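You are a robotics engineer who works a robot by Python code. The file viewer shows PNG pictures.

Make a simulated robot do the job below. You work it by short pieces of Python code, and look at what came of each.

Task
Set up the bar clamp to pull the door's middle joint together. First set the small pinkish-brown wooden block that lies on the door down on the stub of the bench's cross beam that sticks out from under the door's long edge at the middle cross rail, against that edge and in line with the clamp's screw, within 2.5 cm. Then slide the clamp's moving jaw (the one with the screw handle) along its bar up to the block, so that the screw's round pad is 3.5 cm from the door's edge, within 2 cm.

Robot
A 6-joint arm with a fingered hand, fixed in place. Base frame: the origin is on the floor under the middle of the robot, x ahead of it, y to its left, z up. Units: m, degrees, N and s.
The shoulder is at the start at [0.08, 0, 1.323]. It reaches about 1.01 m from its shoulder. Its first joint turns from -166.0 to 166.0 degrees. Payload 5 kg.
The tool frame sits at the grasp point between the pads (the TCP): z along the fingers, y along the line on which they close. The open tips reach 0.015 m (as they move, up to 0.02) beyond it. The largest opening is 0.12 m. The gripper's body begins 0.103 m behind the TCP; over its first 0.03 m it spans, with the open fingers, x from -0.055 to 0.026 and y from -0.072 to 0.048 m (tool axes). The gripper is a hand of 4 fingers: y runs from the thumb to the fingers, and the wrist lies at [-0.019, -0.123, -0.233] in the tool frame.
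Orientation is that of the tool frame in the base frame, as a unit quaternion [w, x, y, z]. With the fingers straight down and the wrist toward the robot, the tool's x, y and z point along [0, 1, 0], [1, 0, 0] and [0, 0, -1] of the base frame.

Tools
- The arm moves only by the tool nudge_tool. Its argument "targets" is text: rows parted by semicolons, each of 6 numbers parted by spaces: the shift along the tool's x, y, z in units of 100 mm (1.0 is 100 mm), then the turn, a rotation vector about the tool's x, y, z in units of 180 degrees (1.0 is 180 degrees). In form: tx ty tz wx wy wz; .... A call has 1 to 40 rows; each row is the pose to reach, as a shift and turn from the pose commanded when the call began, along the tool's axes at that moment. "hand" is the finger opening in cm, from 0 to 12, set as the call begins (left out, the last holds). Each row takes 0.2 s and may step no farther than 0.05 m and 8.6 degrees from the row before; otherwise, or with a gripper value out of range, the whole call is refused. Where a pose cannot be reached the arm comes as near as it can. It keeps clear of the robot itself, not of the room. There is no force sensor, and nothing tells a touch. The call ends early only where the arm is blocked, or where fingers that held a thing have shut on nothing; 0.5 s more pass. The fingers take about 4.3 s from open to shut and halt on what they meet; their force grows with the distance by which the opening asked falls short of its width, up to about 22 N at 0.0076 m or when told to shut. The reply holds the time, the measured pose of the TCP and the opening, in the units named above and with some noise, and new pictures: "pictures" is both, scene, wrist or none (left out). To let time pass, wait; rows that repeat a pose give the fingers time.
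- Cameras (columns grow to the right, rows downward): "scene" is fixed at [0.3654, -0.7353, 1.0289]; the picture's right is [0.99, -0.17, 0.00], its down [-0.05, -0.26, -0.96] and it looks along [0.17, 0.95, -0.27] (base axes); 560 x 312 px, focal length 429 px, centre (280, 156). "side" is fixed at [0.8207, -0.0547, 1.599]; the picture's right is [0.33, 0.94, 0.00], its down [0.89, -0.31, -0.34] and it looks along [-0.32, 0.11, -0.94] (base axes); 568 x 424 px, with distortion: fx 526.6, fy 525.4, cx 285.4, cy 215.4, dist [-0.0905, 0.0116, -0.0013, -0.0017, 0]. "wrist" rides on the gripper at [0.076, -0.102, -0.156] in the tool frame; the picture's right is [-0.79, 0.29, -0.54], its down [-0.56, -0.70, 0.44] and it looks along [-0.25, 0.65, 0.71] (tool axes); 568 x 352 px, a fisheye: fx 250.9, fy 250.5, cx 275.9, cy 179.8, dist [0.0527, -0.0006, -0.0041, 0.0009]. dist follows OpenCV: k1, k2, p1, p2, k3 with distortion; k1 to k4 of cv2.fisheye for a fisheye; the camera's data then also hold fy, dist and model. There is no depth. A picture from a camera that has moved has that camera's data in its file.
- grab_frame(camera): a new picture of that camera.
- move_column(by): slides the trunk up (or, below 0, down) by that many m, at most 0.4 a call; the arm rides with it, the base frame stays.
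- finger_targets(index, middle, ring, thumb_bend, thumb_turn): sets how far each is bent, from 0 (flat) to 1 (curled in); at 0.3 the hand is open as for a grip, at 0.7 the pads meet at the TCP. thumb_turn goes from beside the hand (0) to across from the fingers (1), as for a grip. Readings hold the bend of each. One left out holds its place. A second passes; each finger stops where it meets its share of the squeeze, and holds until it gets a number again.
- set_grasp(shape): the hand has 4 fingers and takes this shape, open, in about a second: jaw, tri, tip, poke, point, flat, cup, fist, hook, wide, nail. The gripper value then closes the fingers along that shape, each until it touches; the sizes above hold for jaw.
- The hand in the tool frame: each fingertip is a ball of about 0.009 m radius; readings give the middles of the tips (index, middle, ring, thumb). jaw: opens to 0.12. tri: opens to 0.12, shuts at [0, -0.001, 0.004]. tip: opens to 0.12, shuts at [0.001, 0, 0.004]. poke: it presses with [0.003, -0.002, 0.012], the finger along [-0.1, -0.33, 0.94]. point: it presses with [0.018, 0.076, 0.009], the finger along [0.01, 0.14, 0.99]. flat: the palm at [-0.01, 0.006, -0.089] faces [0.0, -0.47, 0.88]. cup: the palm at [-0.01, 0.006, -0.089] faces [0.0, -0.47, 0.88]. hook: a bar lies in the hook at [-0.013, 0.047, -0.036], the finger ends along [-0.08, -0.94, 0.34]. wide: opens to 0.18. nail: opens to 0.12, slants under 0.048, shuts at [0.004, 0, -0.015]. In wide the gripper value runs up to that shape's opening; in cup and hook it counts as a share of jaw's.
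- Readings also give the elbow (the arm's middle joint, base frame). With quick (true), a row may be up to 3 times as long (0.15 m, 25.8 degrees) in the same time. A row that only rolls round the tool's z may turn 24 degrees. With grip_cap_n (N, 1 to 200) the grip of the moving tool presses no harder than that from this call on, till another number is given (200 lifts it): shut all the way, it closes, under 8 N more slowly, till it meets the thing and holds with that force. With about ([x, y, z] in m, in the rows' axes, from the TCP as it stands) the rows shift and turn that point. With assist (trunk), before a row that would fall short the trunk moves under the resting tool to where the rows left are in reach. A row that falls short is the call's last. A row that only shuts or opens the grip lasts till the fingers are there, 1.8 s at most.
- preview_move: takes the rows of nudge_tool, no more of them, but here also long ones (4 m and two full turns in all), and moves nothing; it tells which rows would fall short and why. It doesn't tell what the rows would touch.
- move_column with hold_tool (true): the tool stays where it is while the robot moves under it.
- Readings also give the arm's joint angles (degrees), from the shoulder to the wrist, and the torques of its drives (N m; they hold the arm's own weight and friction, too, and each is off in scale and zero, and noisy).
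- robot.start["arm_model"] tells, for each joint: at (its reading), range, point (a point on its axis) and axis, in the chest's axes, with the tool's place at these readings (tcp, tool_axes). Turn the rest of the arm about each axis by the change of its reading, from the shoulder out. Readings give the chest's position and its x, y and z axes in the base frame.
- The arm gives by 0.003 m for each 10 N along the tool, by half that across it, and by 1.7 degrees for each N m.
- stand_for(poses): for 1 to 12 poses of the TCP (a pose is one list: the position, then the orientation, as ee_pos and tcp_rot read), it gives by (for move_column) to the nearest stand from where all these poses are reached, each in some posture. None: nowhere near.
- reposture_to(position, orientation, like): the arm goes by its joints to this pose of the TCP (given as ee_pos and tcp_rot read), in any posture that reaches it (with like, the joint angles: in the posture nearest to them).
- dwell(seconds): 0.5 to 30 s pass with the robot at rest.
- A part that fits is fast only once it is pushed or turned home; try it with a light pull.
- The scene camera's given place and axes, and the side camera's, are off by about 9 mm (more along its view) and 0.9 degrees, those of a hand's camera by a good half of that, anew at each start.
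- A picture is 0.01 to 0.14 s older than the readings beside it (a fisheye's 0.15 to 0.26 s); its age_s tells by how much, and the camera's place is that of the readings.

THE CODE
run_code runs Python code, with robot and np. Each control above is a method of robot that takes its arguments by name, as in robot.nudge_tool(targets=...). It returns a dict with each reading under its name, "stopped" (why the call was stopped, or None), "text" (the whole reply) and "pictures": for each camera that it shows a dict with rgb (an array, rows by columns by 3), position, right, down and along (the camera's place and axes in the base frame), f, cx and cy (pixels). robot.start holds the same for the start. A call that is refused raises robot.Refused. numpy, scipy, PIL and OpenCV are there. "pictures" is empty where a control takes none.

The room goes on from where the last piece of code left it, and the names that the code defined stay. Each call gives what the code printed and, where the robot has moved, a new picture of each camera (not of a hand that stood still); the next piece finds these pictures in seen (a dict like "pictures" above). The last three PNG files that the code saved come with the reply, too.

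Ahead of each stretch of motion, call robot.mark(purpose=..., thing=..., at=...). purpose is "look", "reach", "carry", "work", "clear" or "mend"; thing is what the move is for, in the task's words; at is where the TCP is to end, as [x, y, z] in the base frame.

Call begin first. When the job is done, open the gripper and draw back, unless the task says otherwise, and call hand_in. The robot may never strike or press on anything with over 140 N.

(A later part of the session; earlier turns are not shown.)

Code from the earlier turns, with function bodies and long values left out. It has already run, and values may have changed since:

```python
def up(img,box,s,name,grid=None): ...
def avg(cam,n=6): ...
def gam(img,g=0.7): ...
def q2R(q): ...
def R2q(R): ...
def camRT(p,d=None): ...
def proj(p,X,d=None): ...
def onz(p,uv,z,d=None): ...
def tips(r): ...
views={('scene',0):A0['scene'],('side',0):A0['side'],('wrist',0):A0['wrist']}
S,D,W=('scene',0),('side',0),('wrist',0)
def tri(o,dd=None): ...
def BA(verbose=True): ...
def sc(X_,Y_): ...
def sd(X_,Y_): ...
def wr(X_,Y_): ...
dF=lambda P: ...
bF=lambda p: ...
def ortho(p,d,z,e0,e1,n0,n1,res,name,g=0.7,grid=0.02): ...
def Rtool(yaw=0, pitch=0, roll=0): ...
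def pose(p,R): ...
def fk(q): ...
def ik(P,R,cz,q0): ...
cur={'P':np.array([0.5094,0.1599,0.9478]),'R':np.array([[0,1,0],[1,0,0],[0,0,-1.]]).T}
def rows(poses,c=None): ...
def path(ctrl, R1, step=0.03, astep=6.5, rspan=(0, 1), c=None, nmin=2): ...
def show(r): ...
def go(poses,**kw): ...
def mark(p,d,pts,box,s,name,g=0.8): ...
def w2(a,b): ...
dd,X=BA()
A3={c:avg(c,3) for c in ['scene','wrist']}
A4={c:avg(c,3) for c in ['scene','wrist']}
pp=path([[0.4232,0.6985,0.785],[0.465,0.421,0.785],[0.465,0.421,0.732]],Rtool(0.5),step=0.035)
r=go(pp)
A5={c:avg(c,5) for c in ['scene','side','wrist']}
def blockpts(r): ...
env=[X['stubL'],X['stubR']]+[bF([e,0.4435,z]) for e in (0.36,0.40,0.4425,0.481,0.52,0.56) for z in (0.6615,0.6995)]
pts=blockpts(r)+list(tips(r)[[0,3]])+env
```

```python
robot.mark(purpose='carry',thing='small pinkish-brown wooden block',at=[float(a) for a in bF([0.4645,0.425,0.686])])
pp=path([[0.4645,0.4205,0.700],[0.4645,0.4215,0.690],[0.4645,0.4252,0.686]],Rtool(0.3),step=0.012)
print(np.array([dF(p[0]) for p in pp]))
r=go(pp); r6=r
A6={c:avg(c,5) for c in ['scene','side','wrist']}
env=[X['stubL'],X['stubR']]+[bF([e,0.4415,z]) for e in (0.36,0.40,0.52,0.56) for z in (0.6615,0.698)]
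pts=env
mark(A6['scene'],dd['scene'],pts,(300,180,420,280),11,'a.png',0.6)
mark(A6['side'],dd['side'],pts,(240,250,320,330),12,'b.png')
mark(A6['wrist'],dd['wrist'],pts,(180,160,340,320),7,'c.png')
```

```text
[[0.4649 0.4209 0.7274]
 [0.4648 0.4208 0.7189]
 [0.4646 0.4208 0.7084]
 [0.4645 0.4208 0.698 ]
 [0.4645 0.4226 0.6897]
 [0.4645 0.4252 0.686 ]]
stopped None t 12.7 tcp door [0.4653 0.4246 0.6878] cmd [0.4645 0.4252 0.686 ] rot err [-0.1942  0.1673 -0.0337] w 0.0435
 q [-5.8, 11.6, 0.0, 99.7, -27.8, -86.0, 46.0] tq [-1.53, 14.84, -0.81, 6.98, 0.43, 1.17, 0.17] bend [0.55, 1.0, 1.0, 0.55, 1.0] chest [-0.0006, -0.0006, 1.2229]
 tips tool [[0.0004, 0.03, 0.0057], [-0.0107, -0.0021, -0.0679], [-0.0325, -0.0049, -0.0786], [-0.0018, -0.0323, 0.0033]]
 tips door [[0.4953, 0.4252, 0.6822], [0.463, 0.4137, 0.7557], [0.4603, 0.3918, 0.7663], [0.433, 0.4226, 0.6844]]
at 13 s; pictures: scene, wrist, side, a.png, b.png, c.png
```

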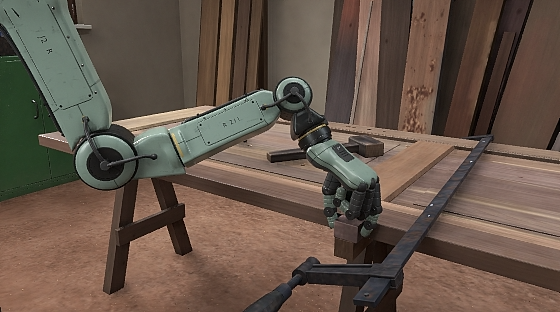

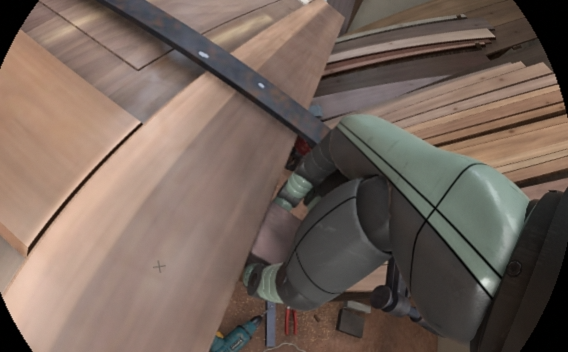

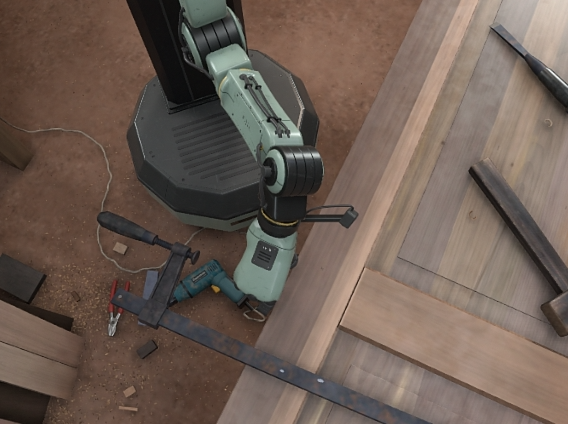

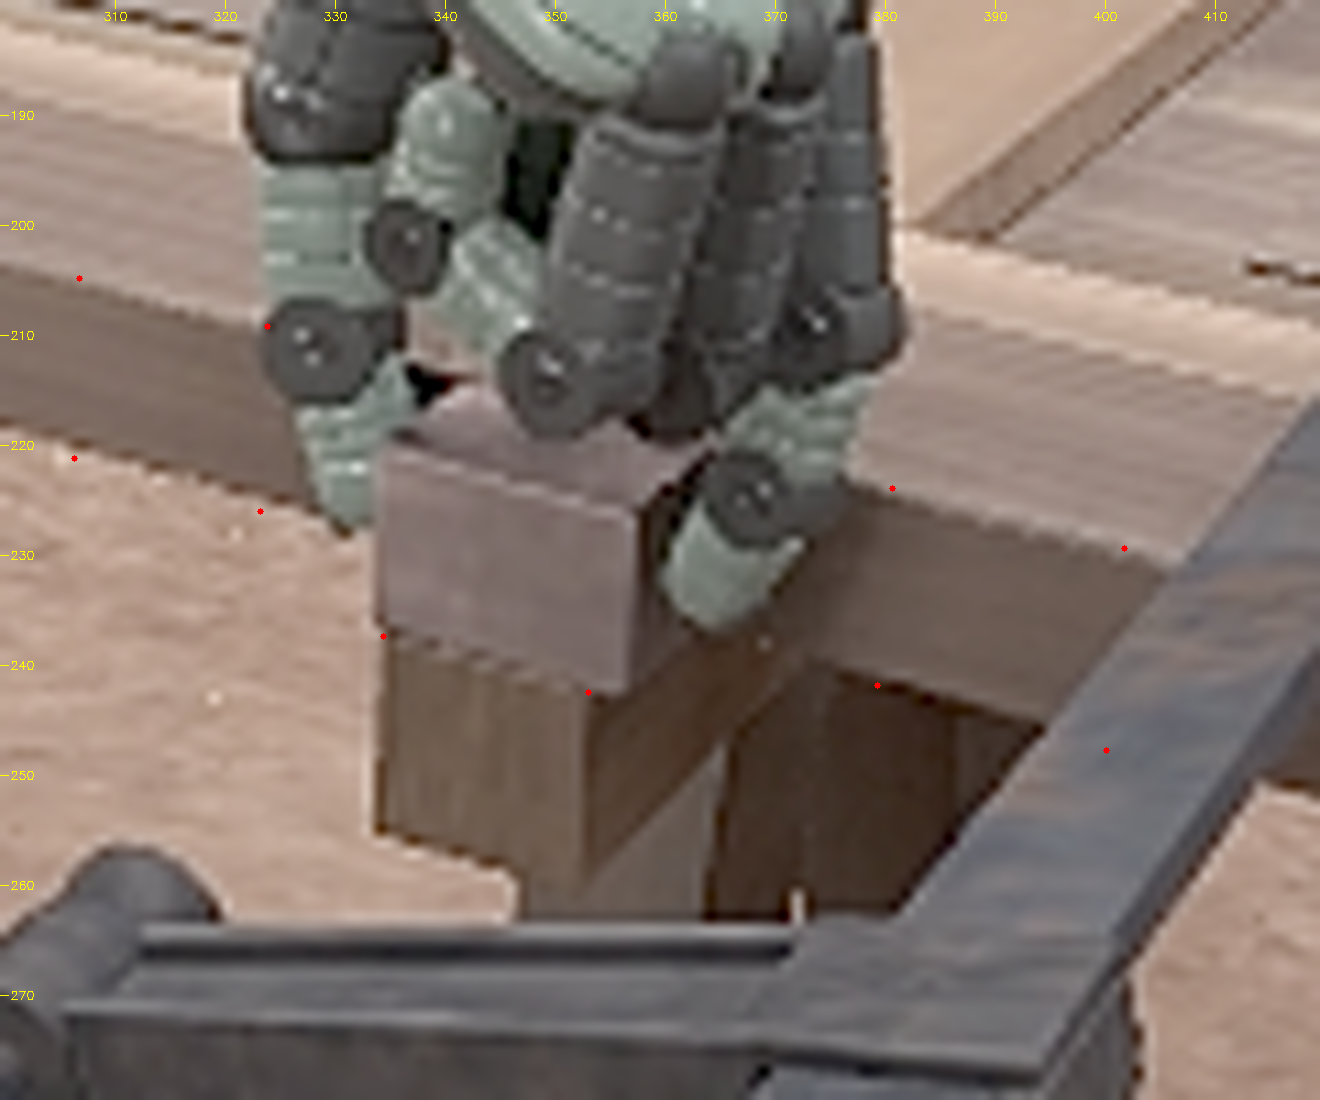

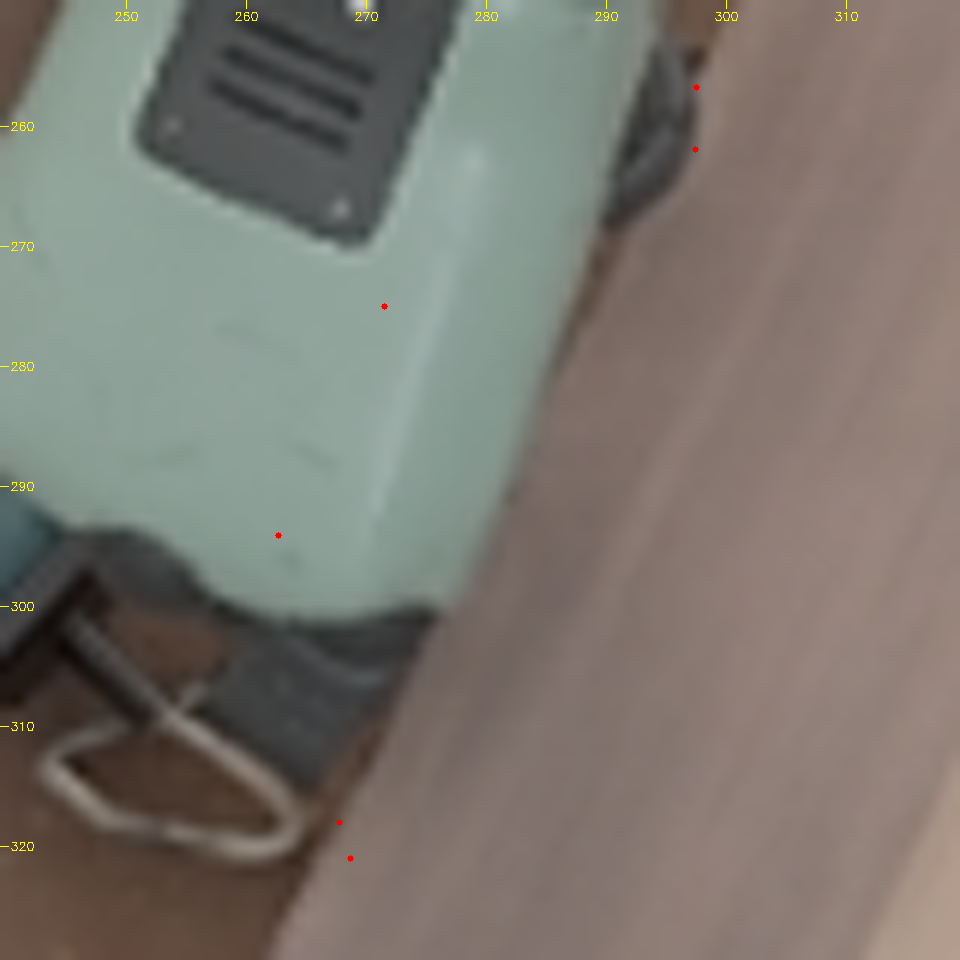

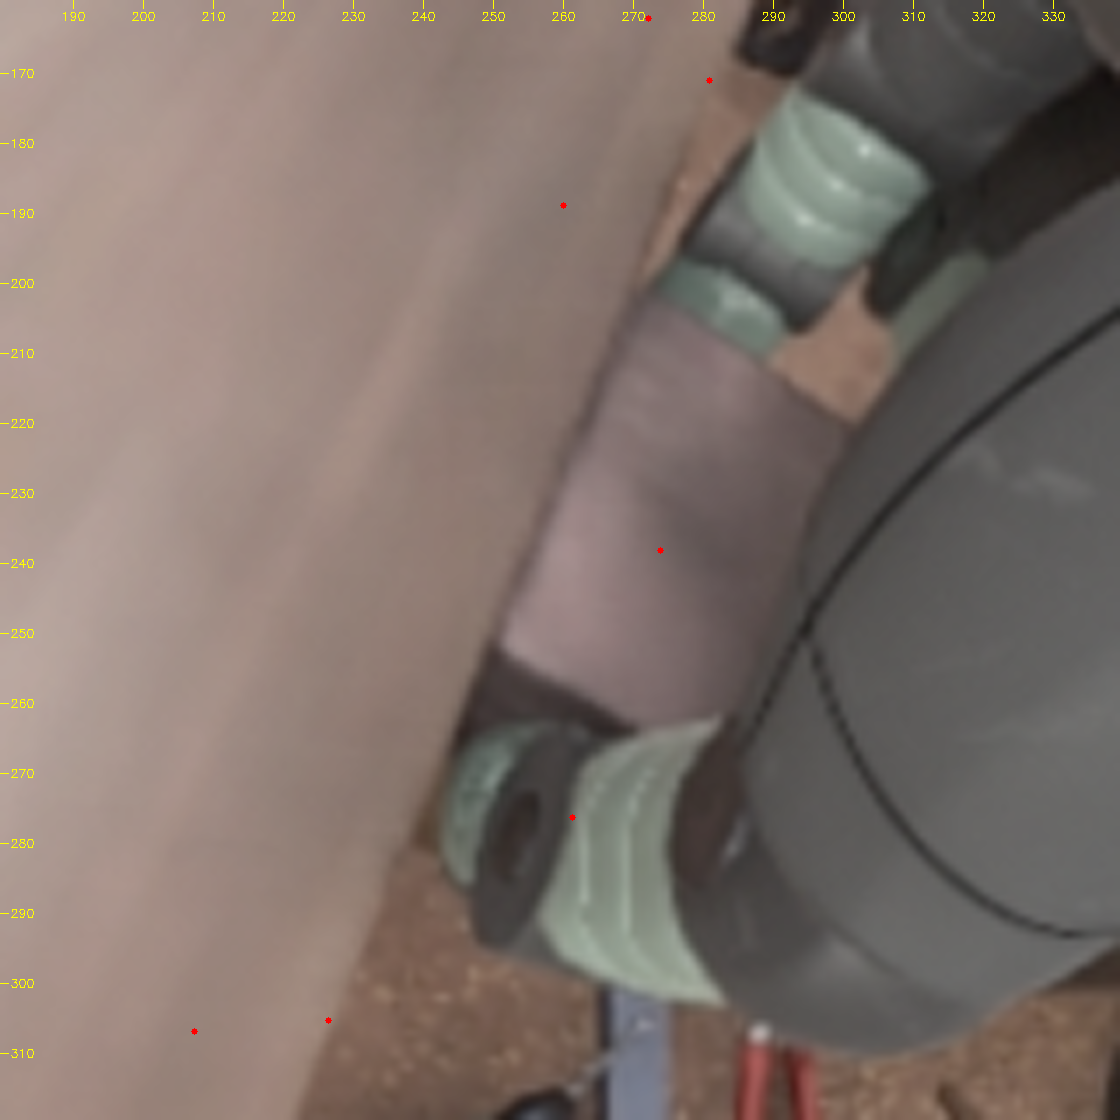

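```python
def onplane(p,uv,d,off):
    z=0.70
    for i in range(6):
        P=dF(onz(p,uv,z,d)); z=0.6815+(P[0]-0.476)*0.225+off
    return P
for nm,uv in dict(rear0=sd(572,368),rear1=sd(420,668),front0=sd(672,412),front1=sd(545,725),barL0=sd(545,762),barL1=sd(1152,1032),barL2=sd(385,705),padc=sd(745,404)).items():
    print(nm,onplane(views[D],uv,dd['side'],0.0 if 'front' in nm or 'pad' in nm else 0.005))
print(dF(tri({S:sc(775,990),W:wr(1296,522)},dd)[0]),dF(tri({S:sc(822,915),W:wr(1250,435)},dd)[0]),dF(tri({S:sc(287,972),W:wr(1064,730),D:sd(572,368)},dd)[0]))
pp=path([[0.4645,0.4235,0.775],[0.555,0.257,0.775],[0.555,0.257,0.742]],Rtool(94),step=0.035,astep=7.5,rspan=(0.13,0.98))
print(len(pp),robot.preview_move(targets=rows(pp))['text'])
q=r['joint angles']
for P,R in pp:
    q,er=ik(P,R,1.2232,q); print(dF(P),np.round(q),round(er,4), dF(P+R@[0,0.045,0.014]),dF(P+R@[0,-0.045,0.014]))
```

```text
rear0 [0.4874 0.2305 0.6891]
rear1 [0.5738 0.2407 0.7085]
front0 [0.4857 0.2581 0.6837]
front1 [0.5723 0.2743 0.7032]
barL0 [0.5807 0.2808 0.7101]
barL1 [0.5743 0.4433 0.7086]
barL2 [0.5857 0.2384 0.7112]
padc [0.4753 0.2735 0.6813]
[0.5772 0.2461 0.7102] [0.5731 0.2772 0.7093] [0.4864 0.2311 0.6891]
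21 every row is in reach
fingertips at the last pose, as now bent (base frame): [[0.594, -0.187, 0.736], [0.582, -0.218, 0.81], [0.596, -0.235, 0.819], [0.555, -0.236, 0.738]]
[0.4645 0.4251 0.6904] [ -6.  12.   0. 100. -28. -87.  46.] 0.0 [0.5095 0.4253 0.6764] [0.4195 0.4248 0.6764]
[0.4647 0.4246 0.6971] [ -6.  12.   0. 101. -28. -88.  45.] 0.0 [0.5097 0.4249 0.6831] [0.4197 0.4244 0.6831]
[0.4651 0.4236 0.7059] [ -6.  12.   0. 102. -28. -89.  44.] 0.0 [0.5101 0.4239 0.6919] [0.4201 0.4234 0.6919]
[0.4661 0.4217 0.7164] [ -5.  12.   0. 104. -27. -90.  43.] 0.0 [0.5111 0.4219 0.7024] [0.4211 0.4214 0.7024]
[0.4679 0.4181 0.7281] [ -4.  12.   0. 106. -25. -90.  38.] 0.0 [0.5128 0.4216 0.7141] [0.423  0.4147 0.7141]
[0.4709 0.4124 0.7403] [ -2.  12.   0. 109. -21. -90.  31.] 0.0 [0.5152 0.4204 0.7263] [0.4266 0.4044 0.7263]
[0.4753 0.4041 0.7517] [  1.  11.   0. 112. -16. -89.  22.] 0.0 [0.5184 0.4169 0.7377] [0.4322 0.3912 0.7377]
[0.4812 0.393  0.7613] [  5.  11.   0. 114. -10. -89.  14.] 0.0 [0.5225 0.4108 0.7473] [0.4399 0.3752 0.7473]
[0.4882 0.3799 0.7682] [  9.  11.   0. 115.  -3. -89.   5.] 0.0 [0.5271 0.4027 0.7542] [0.4494 0.3572 0.7542]
[0.4959 0.3657 0.7725] [ 13.  12.   0. 115.   3. -90.  -5.] 0.0 [0.5317 0.3931 0.7585] [0.4602 0.3383 0.7585]
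[0.5039 0.3509 0.7746] [ 18.  12.   0. 115.  10. -91. -14.] 0.0 [0.5359 0.3826 0.7606] [0.472  0.3193 0.7606]
[0.5119 0.3362 0.775 ] [ 22.  14.   0. 113.  17. -93. -23.] 0.0 [0.5397 0.3716 0.761 ] [0.4842 0.3008 0.761 ]
[0.5198 0.3218 0.7745] [ 25.  15.   0. 111.  22. -95. -31.] 0.0 [0.5431 0.3603 0.7605] [0.4965 0.2833 0.7605]
[0.5273 0.308  0.7734] [ 28.  17.   0. 108.  27. -97. -39.] 0.0 [0.5459 0.3489 0.7594] [0.5087 0.267  0.7594]
[0.5344 0.295  0.7715] [  31.   19.    0.  105.   31. -100.  -46.] 0.0 [0.5483 0.3378 0.7575] [0.5204 0.2522 0.7575]
[0.5408 0.2832 0.7686] [  33.   20.    0.  101.   34. -102.  -52.] 0.0 [0.5503 0.3271 0.7546] [0.5313 0.2392 0.7546]
[0.5464 0.2729 0.7645] [  34.   22.    0.   98.   36. -104.  -58.] 0.0 [0.5518 0.3176 0.7505] [0.541  0.2282 0.7505]
[0.5508 0.2648 0.7591] [  36.   23.    0.   95.   38. -106.  -64.] 0.0 [0.5526 0.3097 0.7451] [0.549  0.2198 0.7451]
[0.5536 0.2596 0.7526] [  36.   24.    0.   92.   39. -107.  -68.] 0.0 [0.5525 0.3045 0.7386] [0.5548 0.2146 0.7386]
[0.5548 0.2574 0.7463] [  36.   25.    0.   90.   39. -107.  -71.] 0.0 [0.5517 0.3023 0.7323] [0.5579 0.2125 0.7323]
[0.555 0.257 0.742] [  36.   25.    0.   90.   39. -107.  -71.] 0.0 [0.5519 0.3019 0.728 ] [0.5581 0.2121 0.728 ]
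at 13 s; pictures: scene, wrist, side
```

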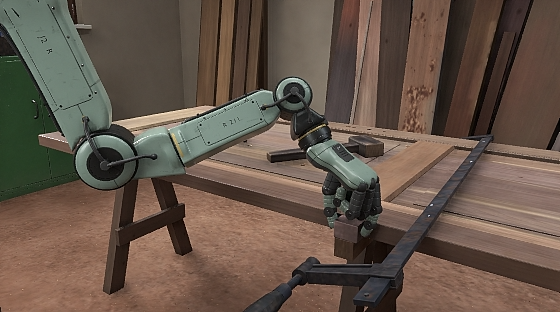

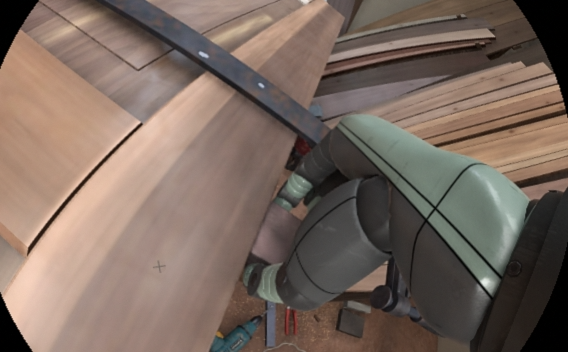

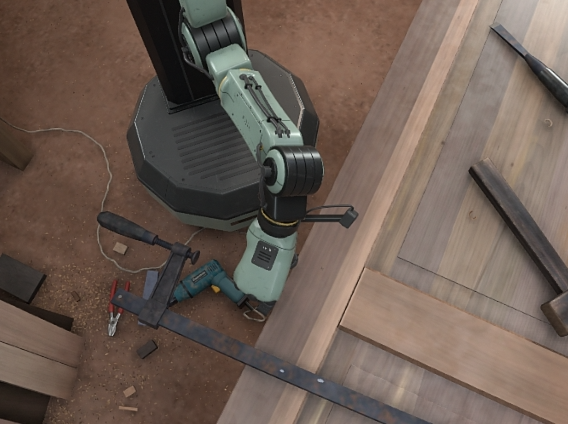

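```python
robot.mark(purpose='clear',thing='small pinkish-brown wooden block',at=[float(a) for a in cur['P']])
r=go([(cur['P'],cur['R'])],hand=6.8); r7=r
A7={c:avg(c,4) for c in ['scene','wrist']}
mark(A7['scene'],dd['scene'],env,(300,180,420,280),9,'a.png',0.6)
mark(A7['wrist'],dd['wrist'],env,(180,160,340,320),6,'c.png')
```

```text
stopped None t 14.2 tcp door [0.4654 0.4261 0.6861] cmd [0.4645 0.4252 0.686 ] rot err [-0.0884  0.2114 -0.1395] w 0.068
 q [-5.9, 11.6, 0.0, 99.4, -27.7, -85.7, 46.2] tq [0.24, 16.88, -0.96, 9.27, -0.9, 0.94, 0.06] bend [0.47, 0.93, 0.95, 0.48, 1.0] chest [0.0009, -0.0, 1.2229]
 tips tool [[-0.0005, 0.0432, 0.0048], [-0.0109, -0.0044, -0.0557], [-0.0325, -0.0082, -0.0662], [-0.0007, -0.0444, 0.0029]]
 tips door [[0.5086, 0.4259, 0.6814], [0.461, 0.4149, 0.7418], [0.4573, 0.3933, 0.7522], [0.421, 0.425, 0.6831]]
at 14 s; pictures: scene, wrist, side, a.png, c.png
```

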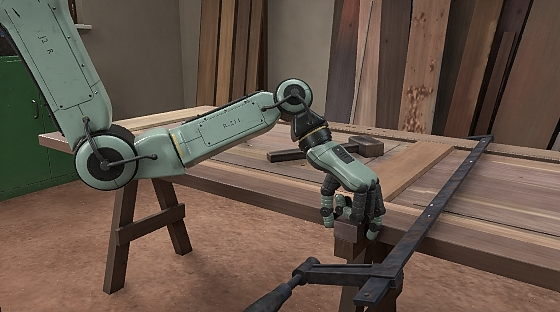

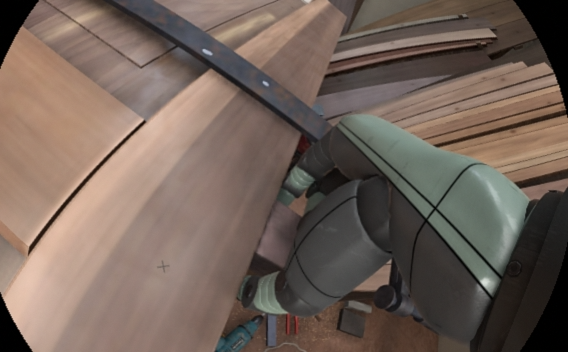

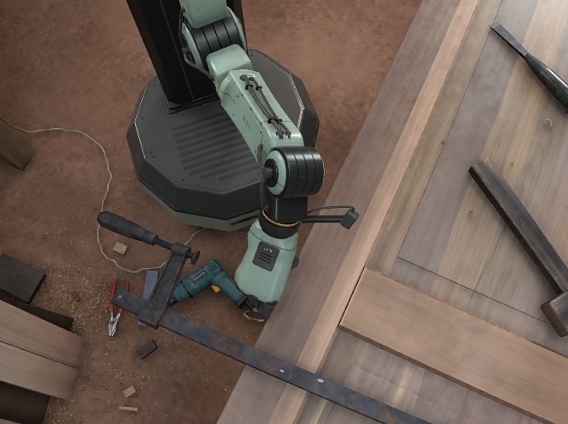

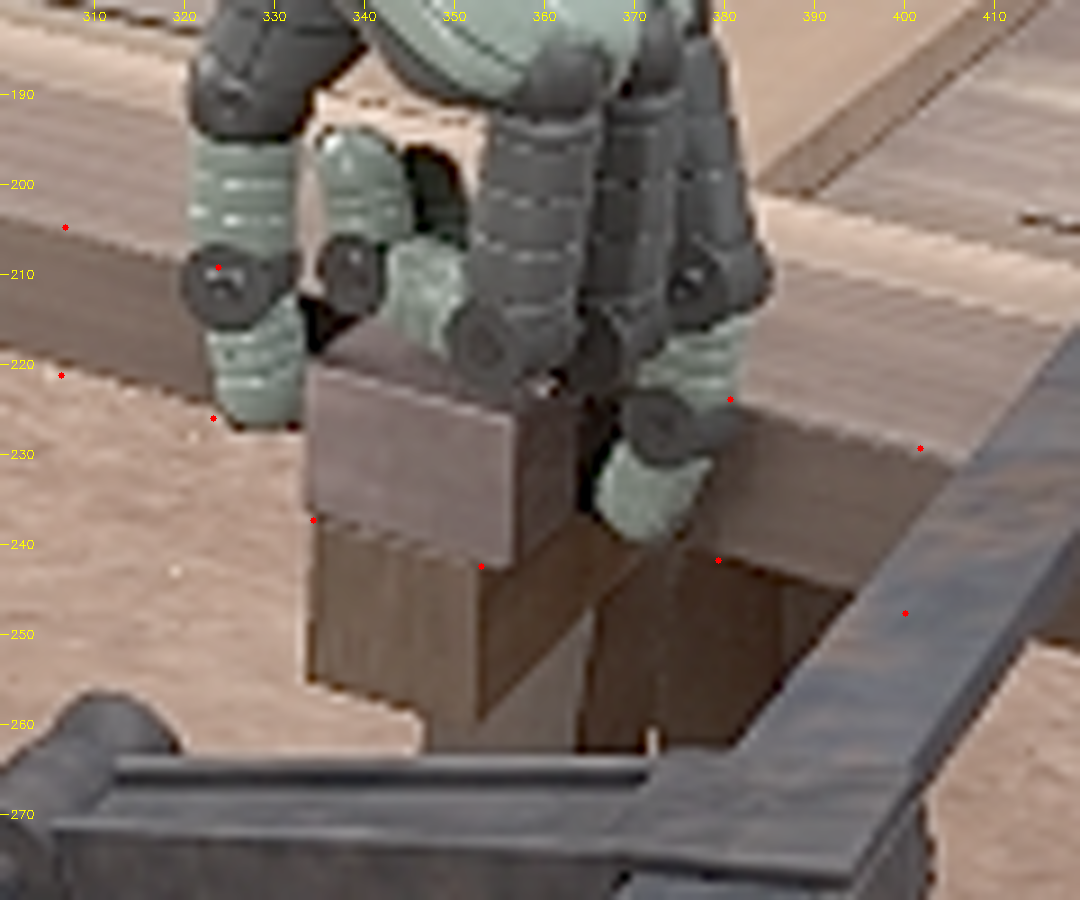

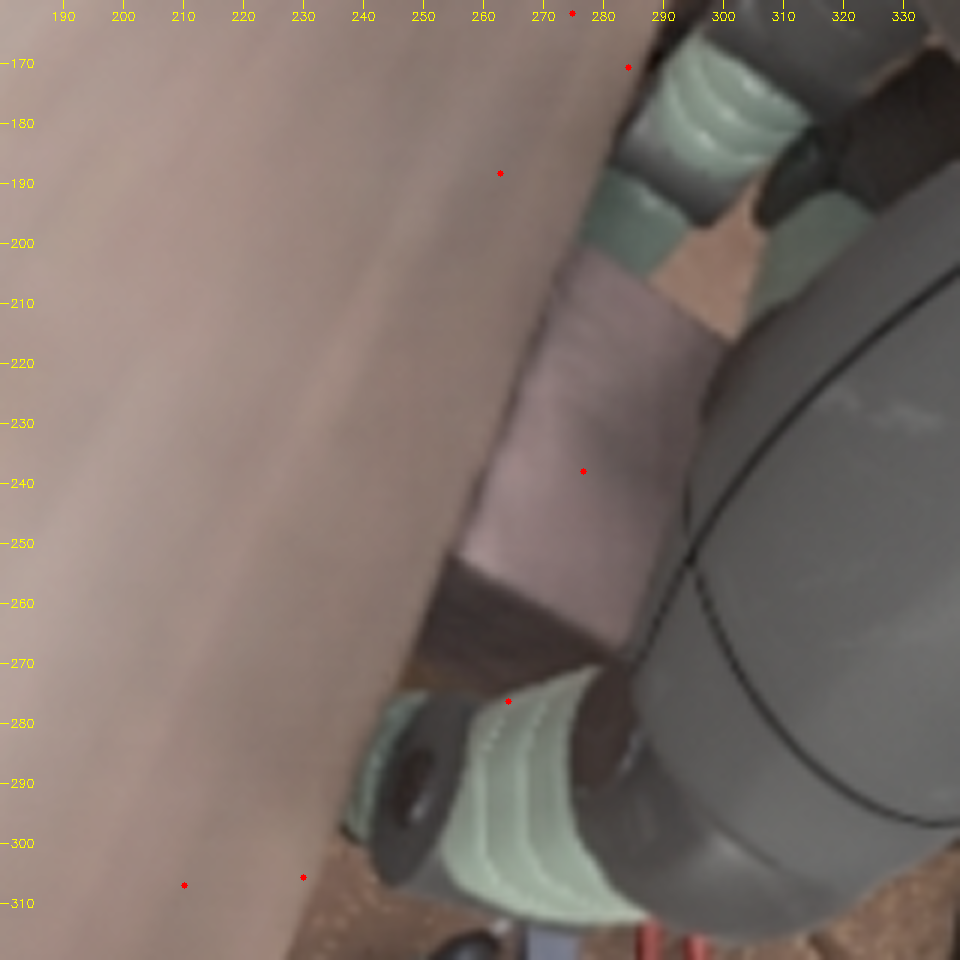

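```python
robot.mark(purpose='reach',thing="clamp's moving jaw",at=[float(a) for a in bF([0.555,0.256,0.702])])
pp=path([[0.4645,0.4235,0.775],[0.555,0.256,0.775],[0.555,0.256,0.738]],Rtool(94),step=0.035,astep=8.2,rspan=(0.13,0.98))
r=go(pp); r8=r
A8={c:avg(c,5) for c in ['scene','side','wrist']}
jaw=[bF(p) for p in [[0.4874,0.2305,0.6891],[0.5738,0.2407,0.7085],[0.4857,0.2581,0.6891],[0.5731,0.276,0.7093],[0.4753,0.2735,0.6813]]]+[X['jawNR'],X['jawFR']]
pts=jaw+list(tips(r)[[0,3]])+env
mark(A8['scene'],dd['scene'],pts,(270,190,430,312),9,'a.png',0.6)
ortho(A8['side'],dd['side'],0.695,0.40,0.64,0.2,0.48,0.00025,'b.png')
mark(A8['wrist'],dd['wrist'],pts,(130,100,380,352),5,'c.png')
```

```text
stopped None t 18.4 tcp door [0.5565 0.2547 0.736 ] cmd [0.555 0.256 0.738] rot err [-0.1074  0.04   -0.0428] w 0.0681
 q [36.6, 24.9, 0.0, 88.5, 38.7, -106.0, -72.2] tq [0.28, 20.91, -0.6, 8.27, 1.19, 0.31, 0.13] bend [0.46, 0.93, 0.95, 0.48, 1.0] chest [0.0009, -0.0001, 1.2229]
 tips tool [[-0.0005, 0.0432, 0.0048], [-0.011, -0.0035, -0.0562], [-0.0325, -0.0082, -0.0662], [-0.0007, -0.0444, 0.0029]]
 tips door [[0.554, 0.2979, 0.7313], [0.5678, 0.2519, 0.7922], [0.5896, 0.2487, 0.8022], [0.5603, 0.2105, 0.733]]
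at 18 s; pictures: scene, wrist, side, a.png, b.png, c.png
```

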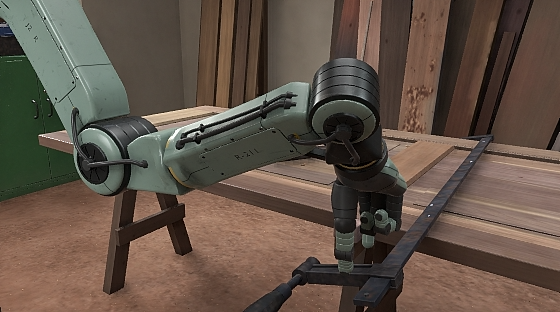

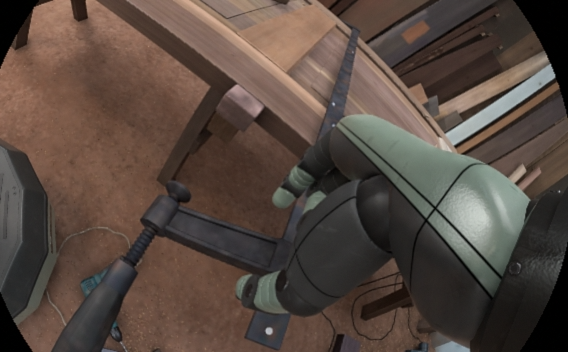

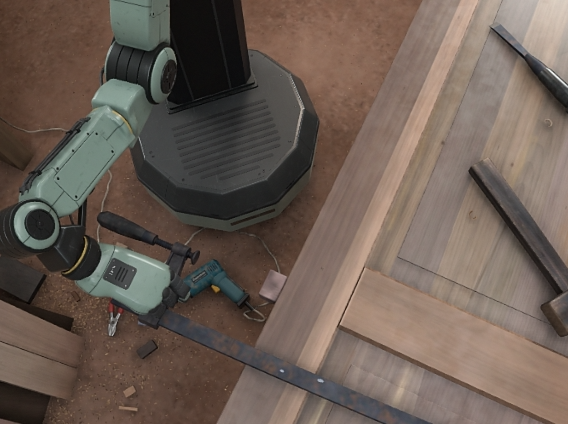

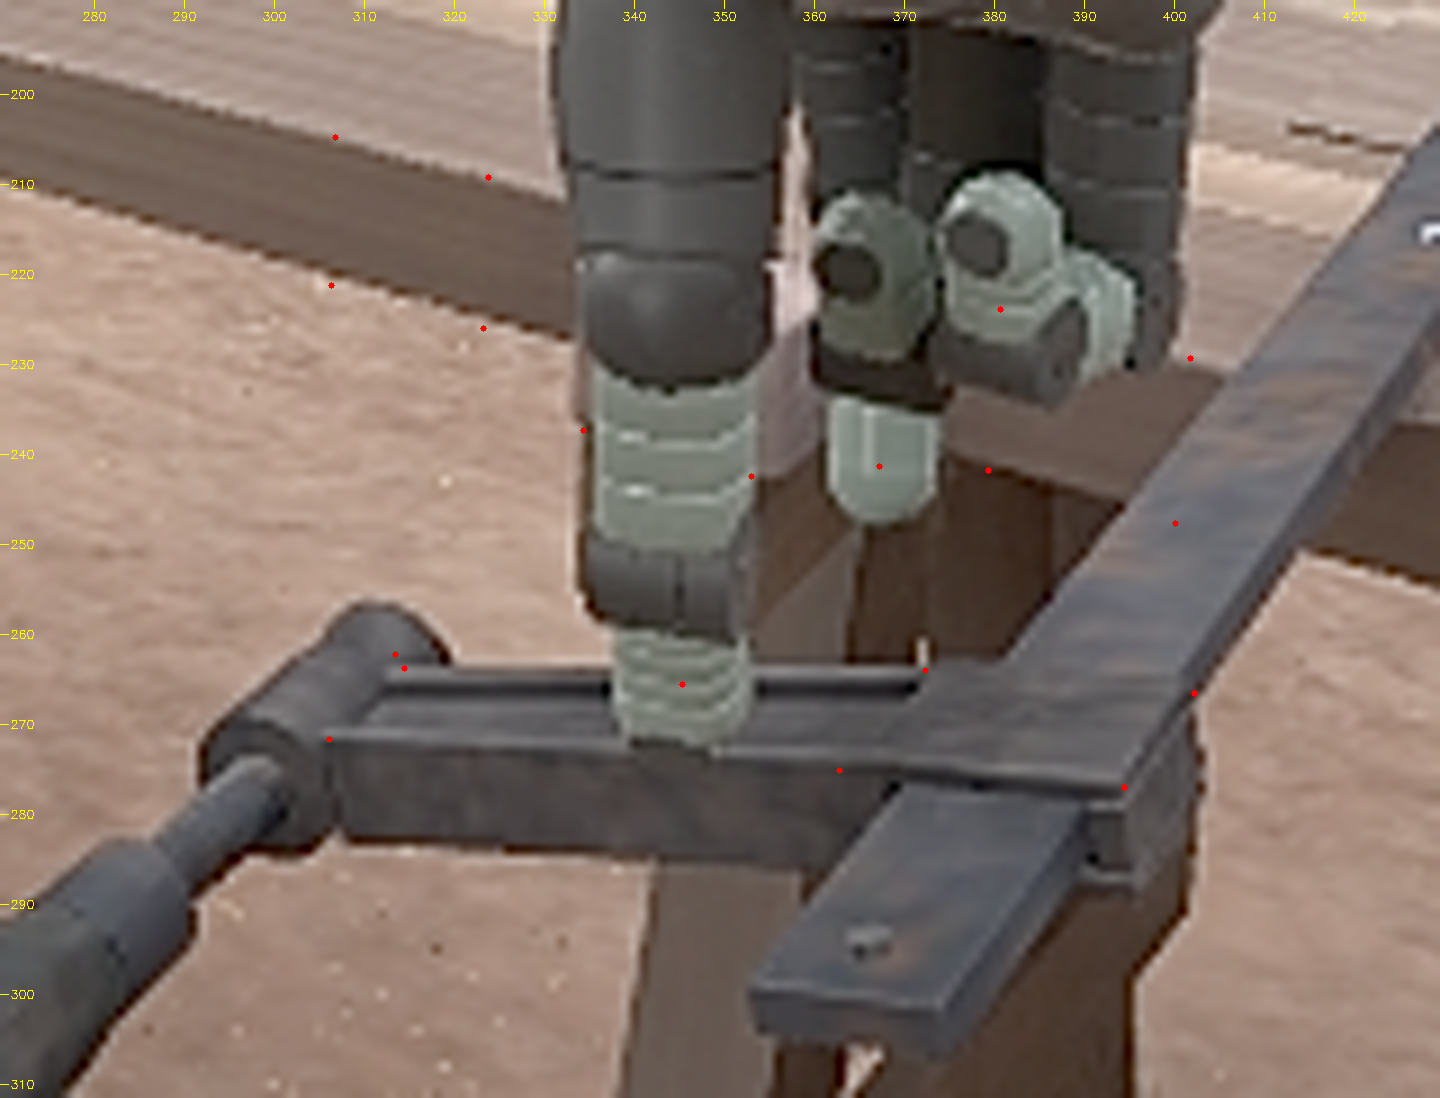

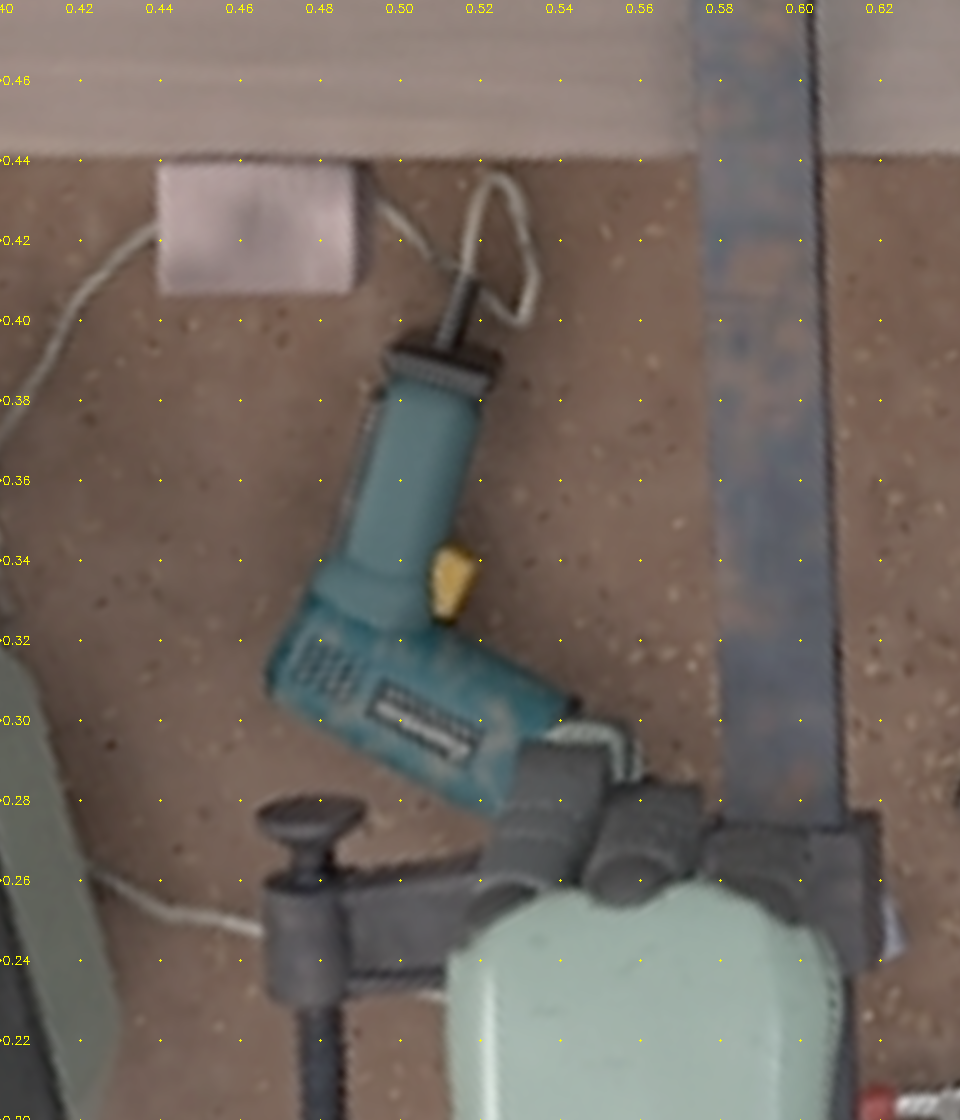

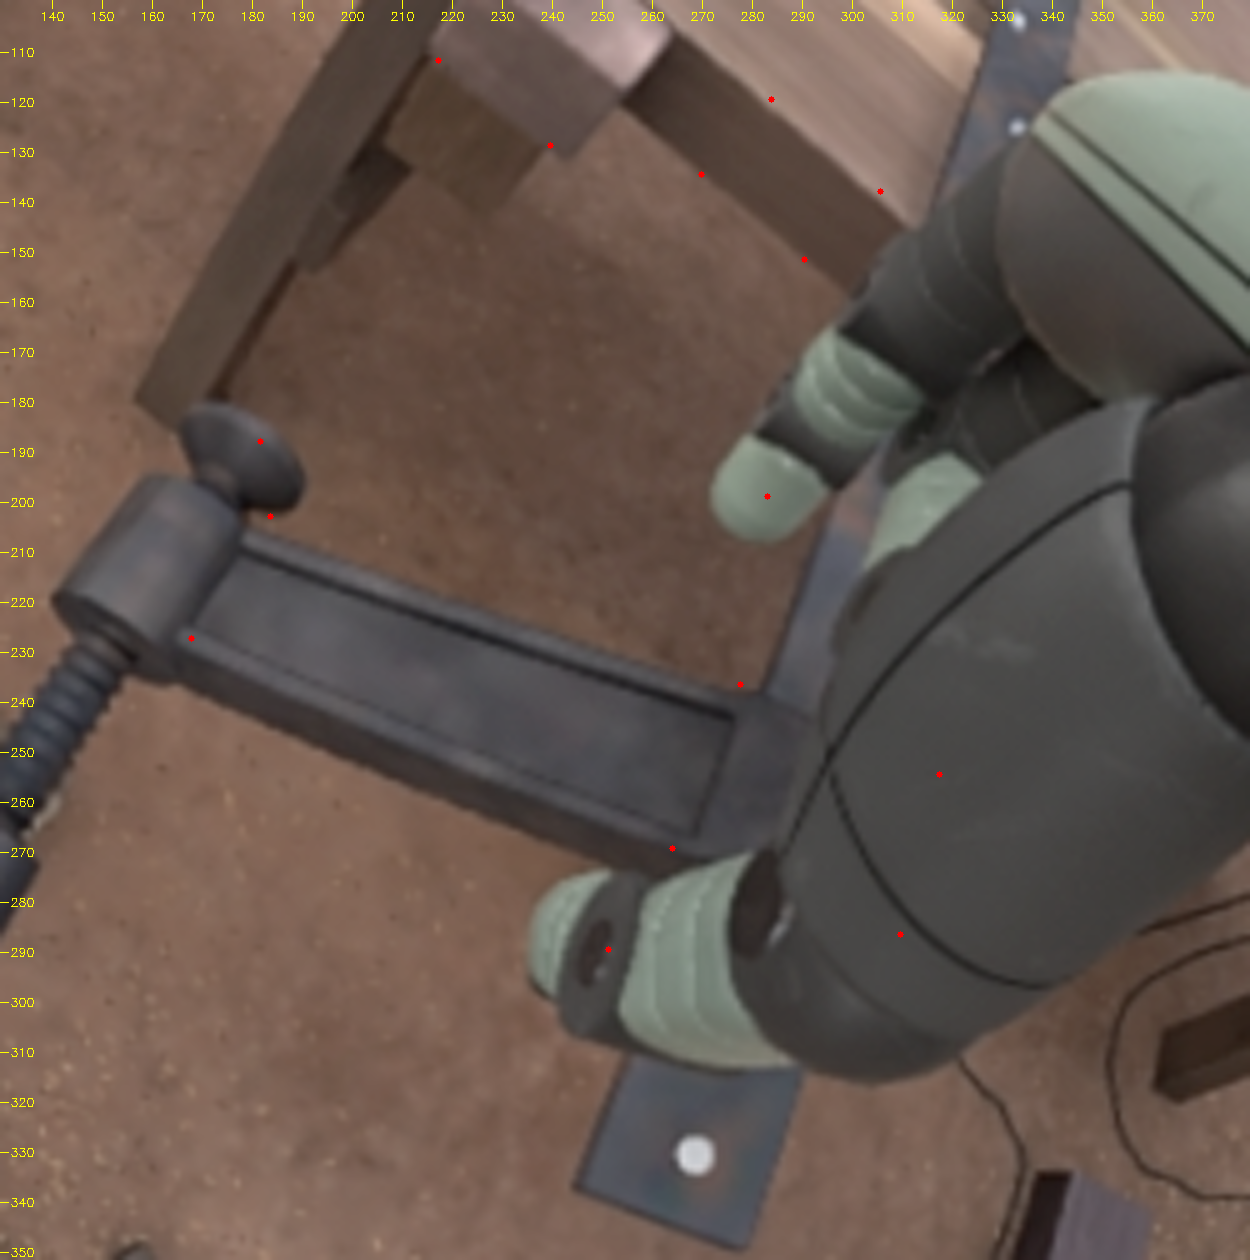

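```python
robot.mark(purpose='reach',thing="clamp's moving jaw",at=[float(a) for a in bF([0.555,0.256,0.7015])])
r=go(path([[0.555,0.2565,0.7015]],Rtool(94),step=0.016))
assert r['stopped'] is None and abs(r['ee_pos'][2]-0.7015)<0.004
r=go([(cur['P'],cur['R'])],hand=2.2,grip_cap_n=18); r9=r
A9={c:avg(c,5) for c in ['scene','side','wrist']}
pts=jaw+list(tips(r)[[0,3]])+env+[X['rivet'],X['w1'],X['w2']]
mark(A9['scene'],dd['scene'],pts,(270,190,440,312),8,'a.png',0.6)
mark(A9['wrist'],dd['wrist'],pts,(130,60,380,352),4,'c.png')
```

```text
stopped None t 19.6 tcp door [0.5552 0.2568 0.6998] cmd [0.555  0.2565 0.7015] rot err [-0.2547 -0.0273  0.0646] w 0.0681
 q [36.4, 23.5, 0.0, 84.6, 37.8, -101.6, -75.3] tq [0.1, 20.43, -0.2, 8.45, 1.26, 0.33, 0.1] bend [0.46, 0.93, 0.95, 0.48, 1.0] chest [0.0008, -0.0002, 1.2229]
 tips tool [[-0.0005, 0.0432, 0.0048], [-0.011, -0.0035, -0.0562], [-0.0325, -0.0082, -0.0662], [-0.0007, -0.0444, 0.0029]]
 tips door [[0.5527, 0.2999, 0.6952], [0.5664, 0.2538, 0.756], [0.5881, 0.2505, 0.766], [0.5589, 0.2125, 0.6967]]
stopped None t 21.3 tcp door [0.5553 0.2563 0.6995] cmd [0.555  0.2565 0.7015] rot err [-0.1474 -0.0673  0.0646] w 0.0287
 q [36.4, 23.5, 0.0, 84.6, 37.8, -101.6, -75.4] tq [-0.85, 21.59, -1.01, 8.42, 1.71, 0.27, 0.14] bend [0.63, 0.97, 0.99, 0.59, 1.0] chest [0.0008, -0.0003, 1.2229]
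 tips tool [[0.001, 0.0198, 0.0037], [-0.0111, -0.0045, -0.062], [-0.0333, -0.008, -0.0722], [-0.0002, -0.026, 0.0026]]
 tips door [[0.553, 0.276, 0.6958], [0.5666, 0.2525, 0.7615], [0.589, 0.2505, 0.7717], [0.5573, 0.2304, 0.6968]]
at 21 s; pictures: scene, wrist, side, a.png, c.png
```

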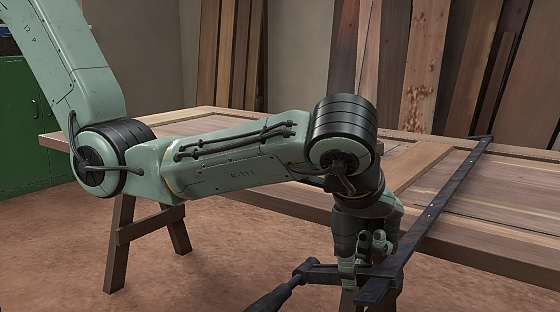

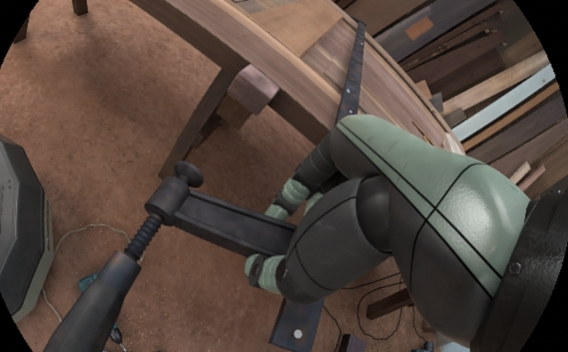

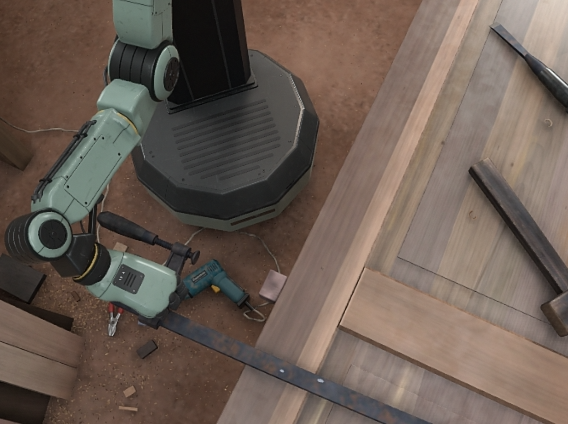

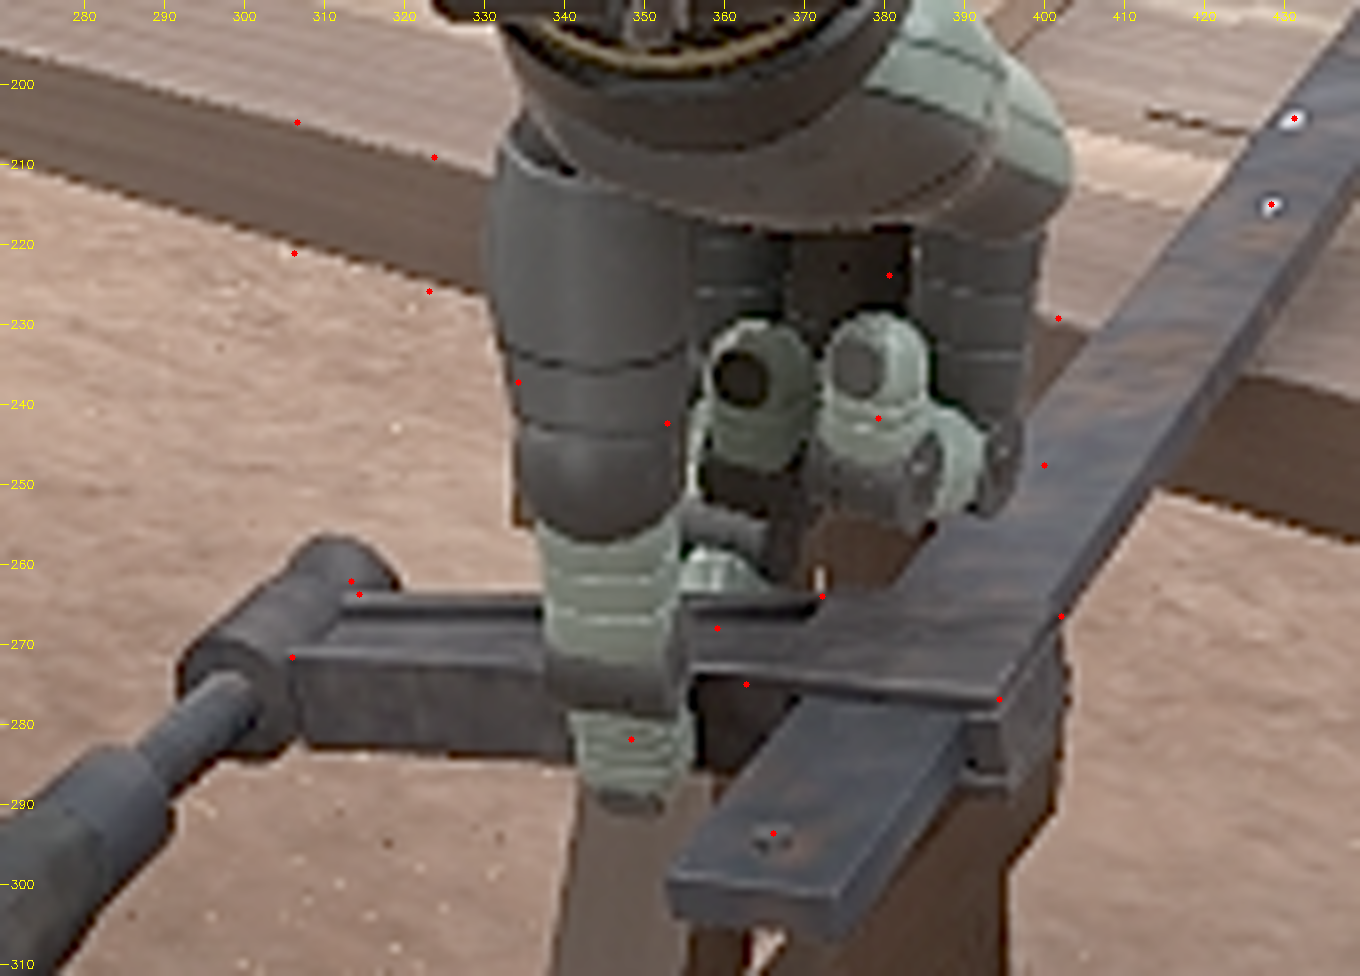

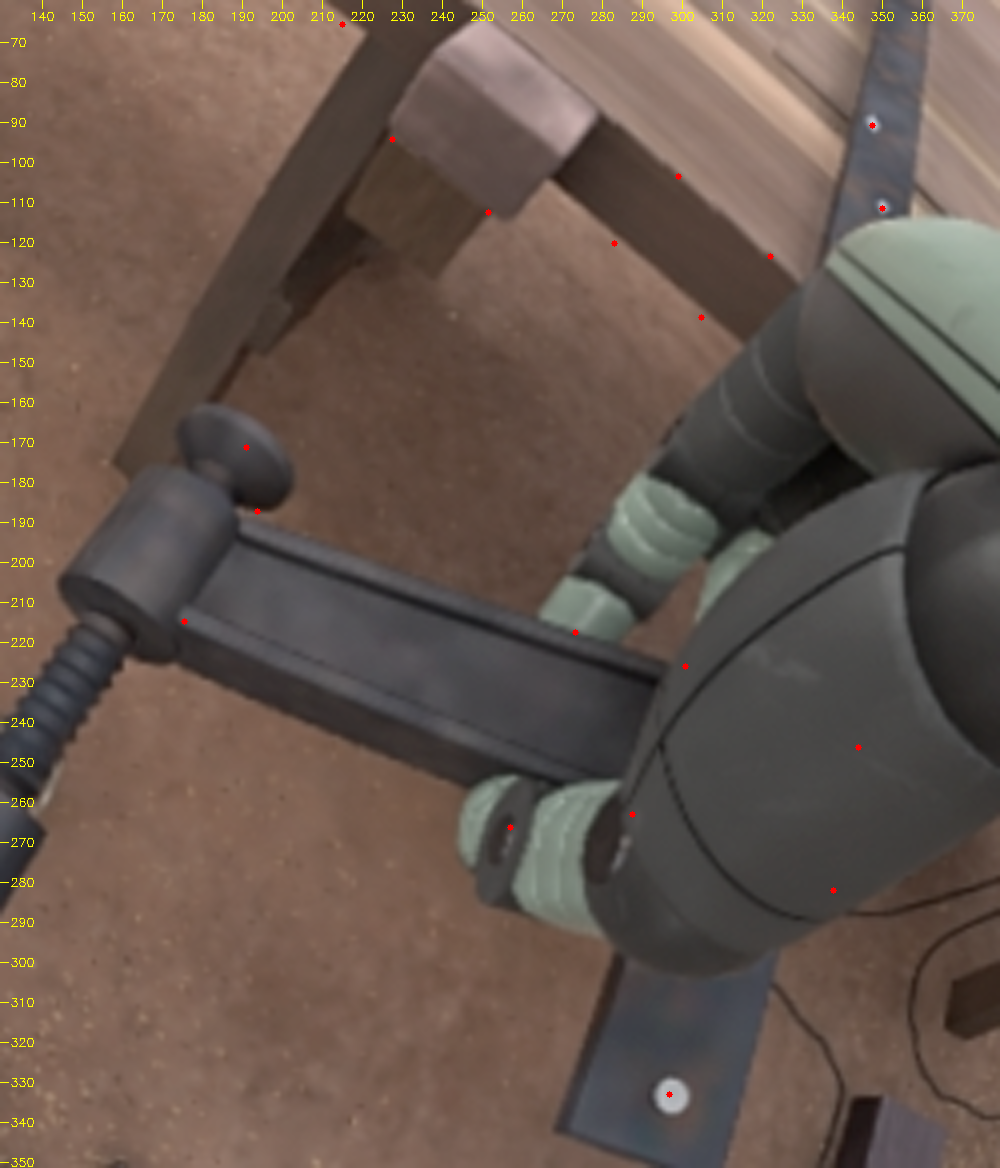

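```python
g0=dF(cur['P']); bd=np.array([-0.04,1,0.0]); bd/=np.linalg.norm(bd)
robot.mark(purpose='work',thing="clamp's moving jaw",at=[float(a) for a in bF(g0+bd*0.133)])
r=go(path([g0+bd*0.04],Rtool(94),step=0.013)); r10=r
A10={c:avg(c,4) for c in ['scene','side','wrist']}
pts=[p+bF(bd*0.04) for p in jaw]+list(tips(r)[[0,3]])+env+[X['rivet'],X['w1'],X['w2']]
mark(A10['scene'],dd['scene'],pts,(270,190,440,312),8,'a.png',0.6)
mark(A10['wrist'],dd['wrist'],pts,(130,60,380,352),4,'c.png')
ortho(A10['side'],dd['side'],0.681,0.40,0.64,0.2,0.52,0.0003,'b.png')
```

```text
stopped None t 22.6 tcp door [0.5549 0.296  0.7001] cmd [0.5534 0.2965 0.7015] rot err [ 0.1074 -0.04   -0.0428] w 0.0288
 q [32.1, 24.4, 0.0, 83.1, 36.8, -98.8, -72.5] tq [-2.7, 20.29, -0.62, 8.24, 2.34, 0.85, 0.07] bend [0.64, 1.0, 1.0, 0.58, 1.0] chest [0.0001, -0.0007, 1.2228]
 tips tool [[0.0022, 0.0183, 0.0038], [-0.011, -0.0017, -0.0704], [-0.0329, -0.0054, -0.0782], [-0.0004, -0.0264, 0.0034]]
 tips door [[0.5514, 0.3141, 0.6963], [0.5659, 0.2952, 0.7705], [0.588, 0.2931, 0.7783], [0.5572, 0.2697, 0.6967]]
at 23 s; pictures: scene, wrist, side, a.png, c.png, b.png
```

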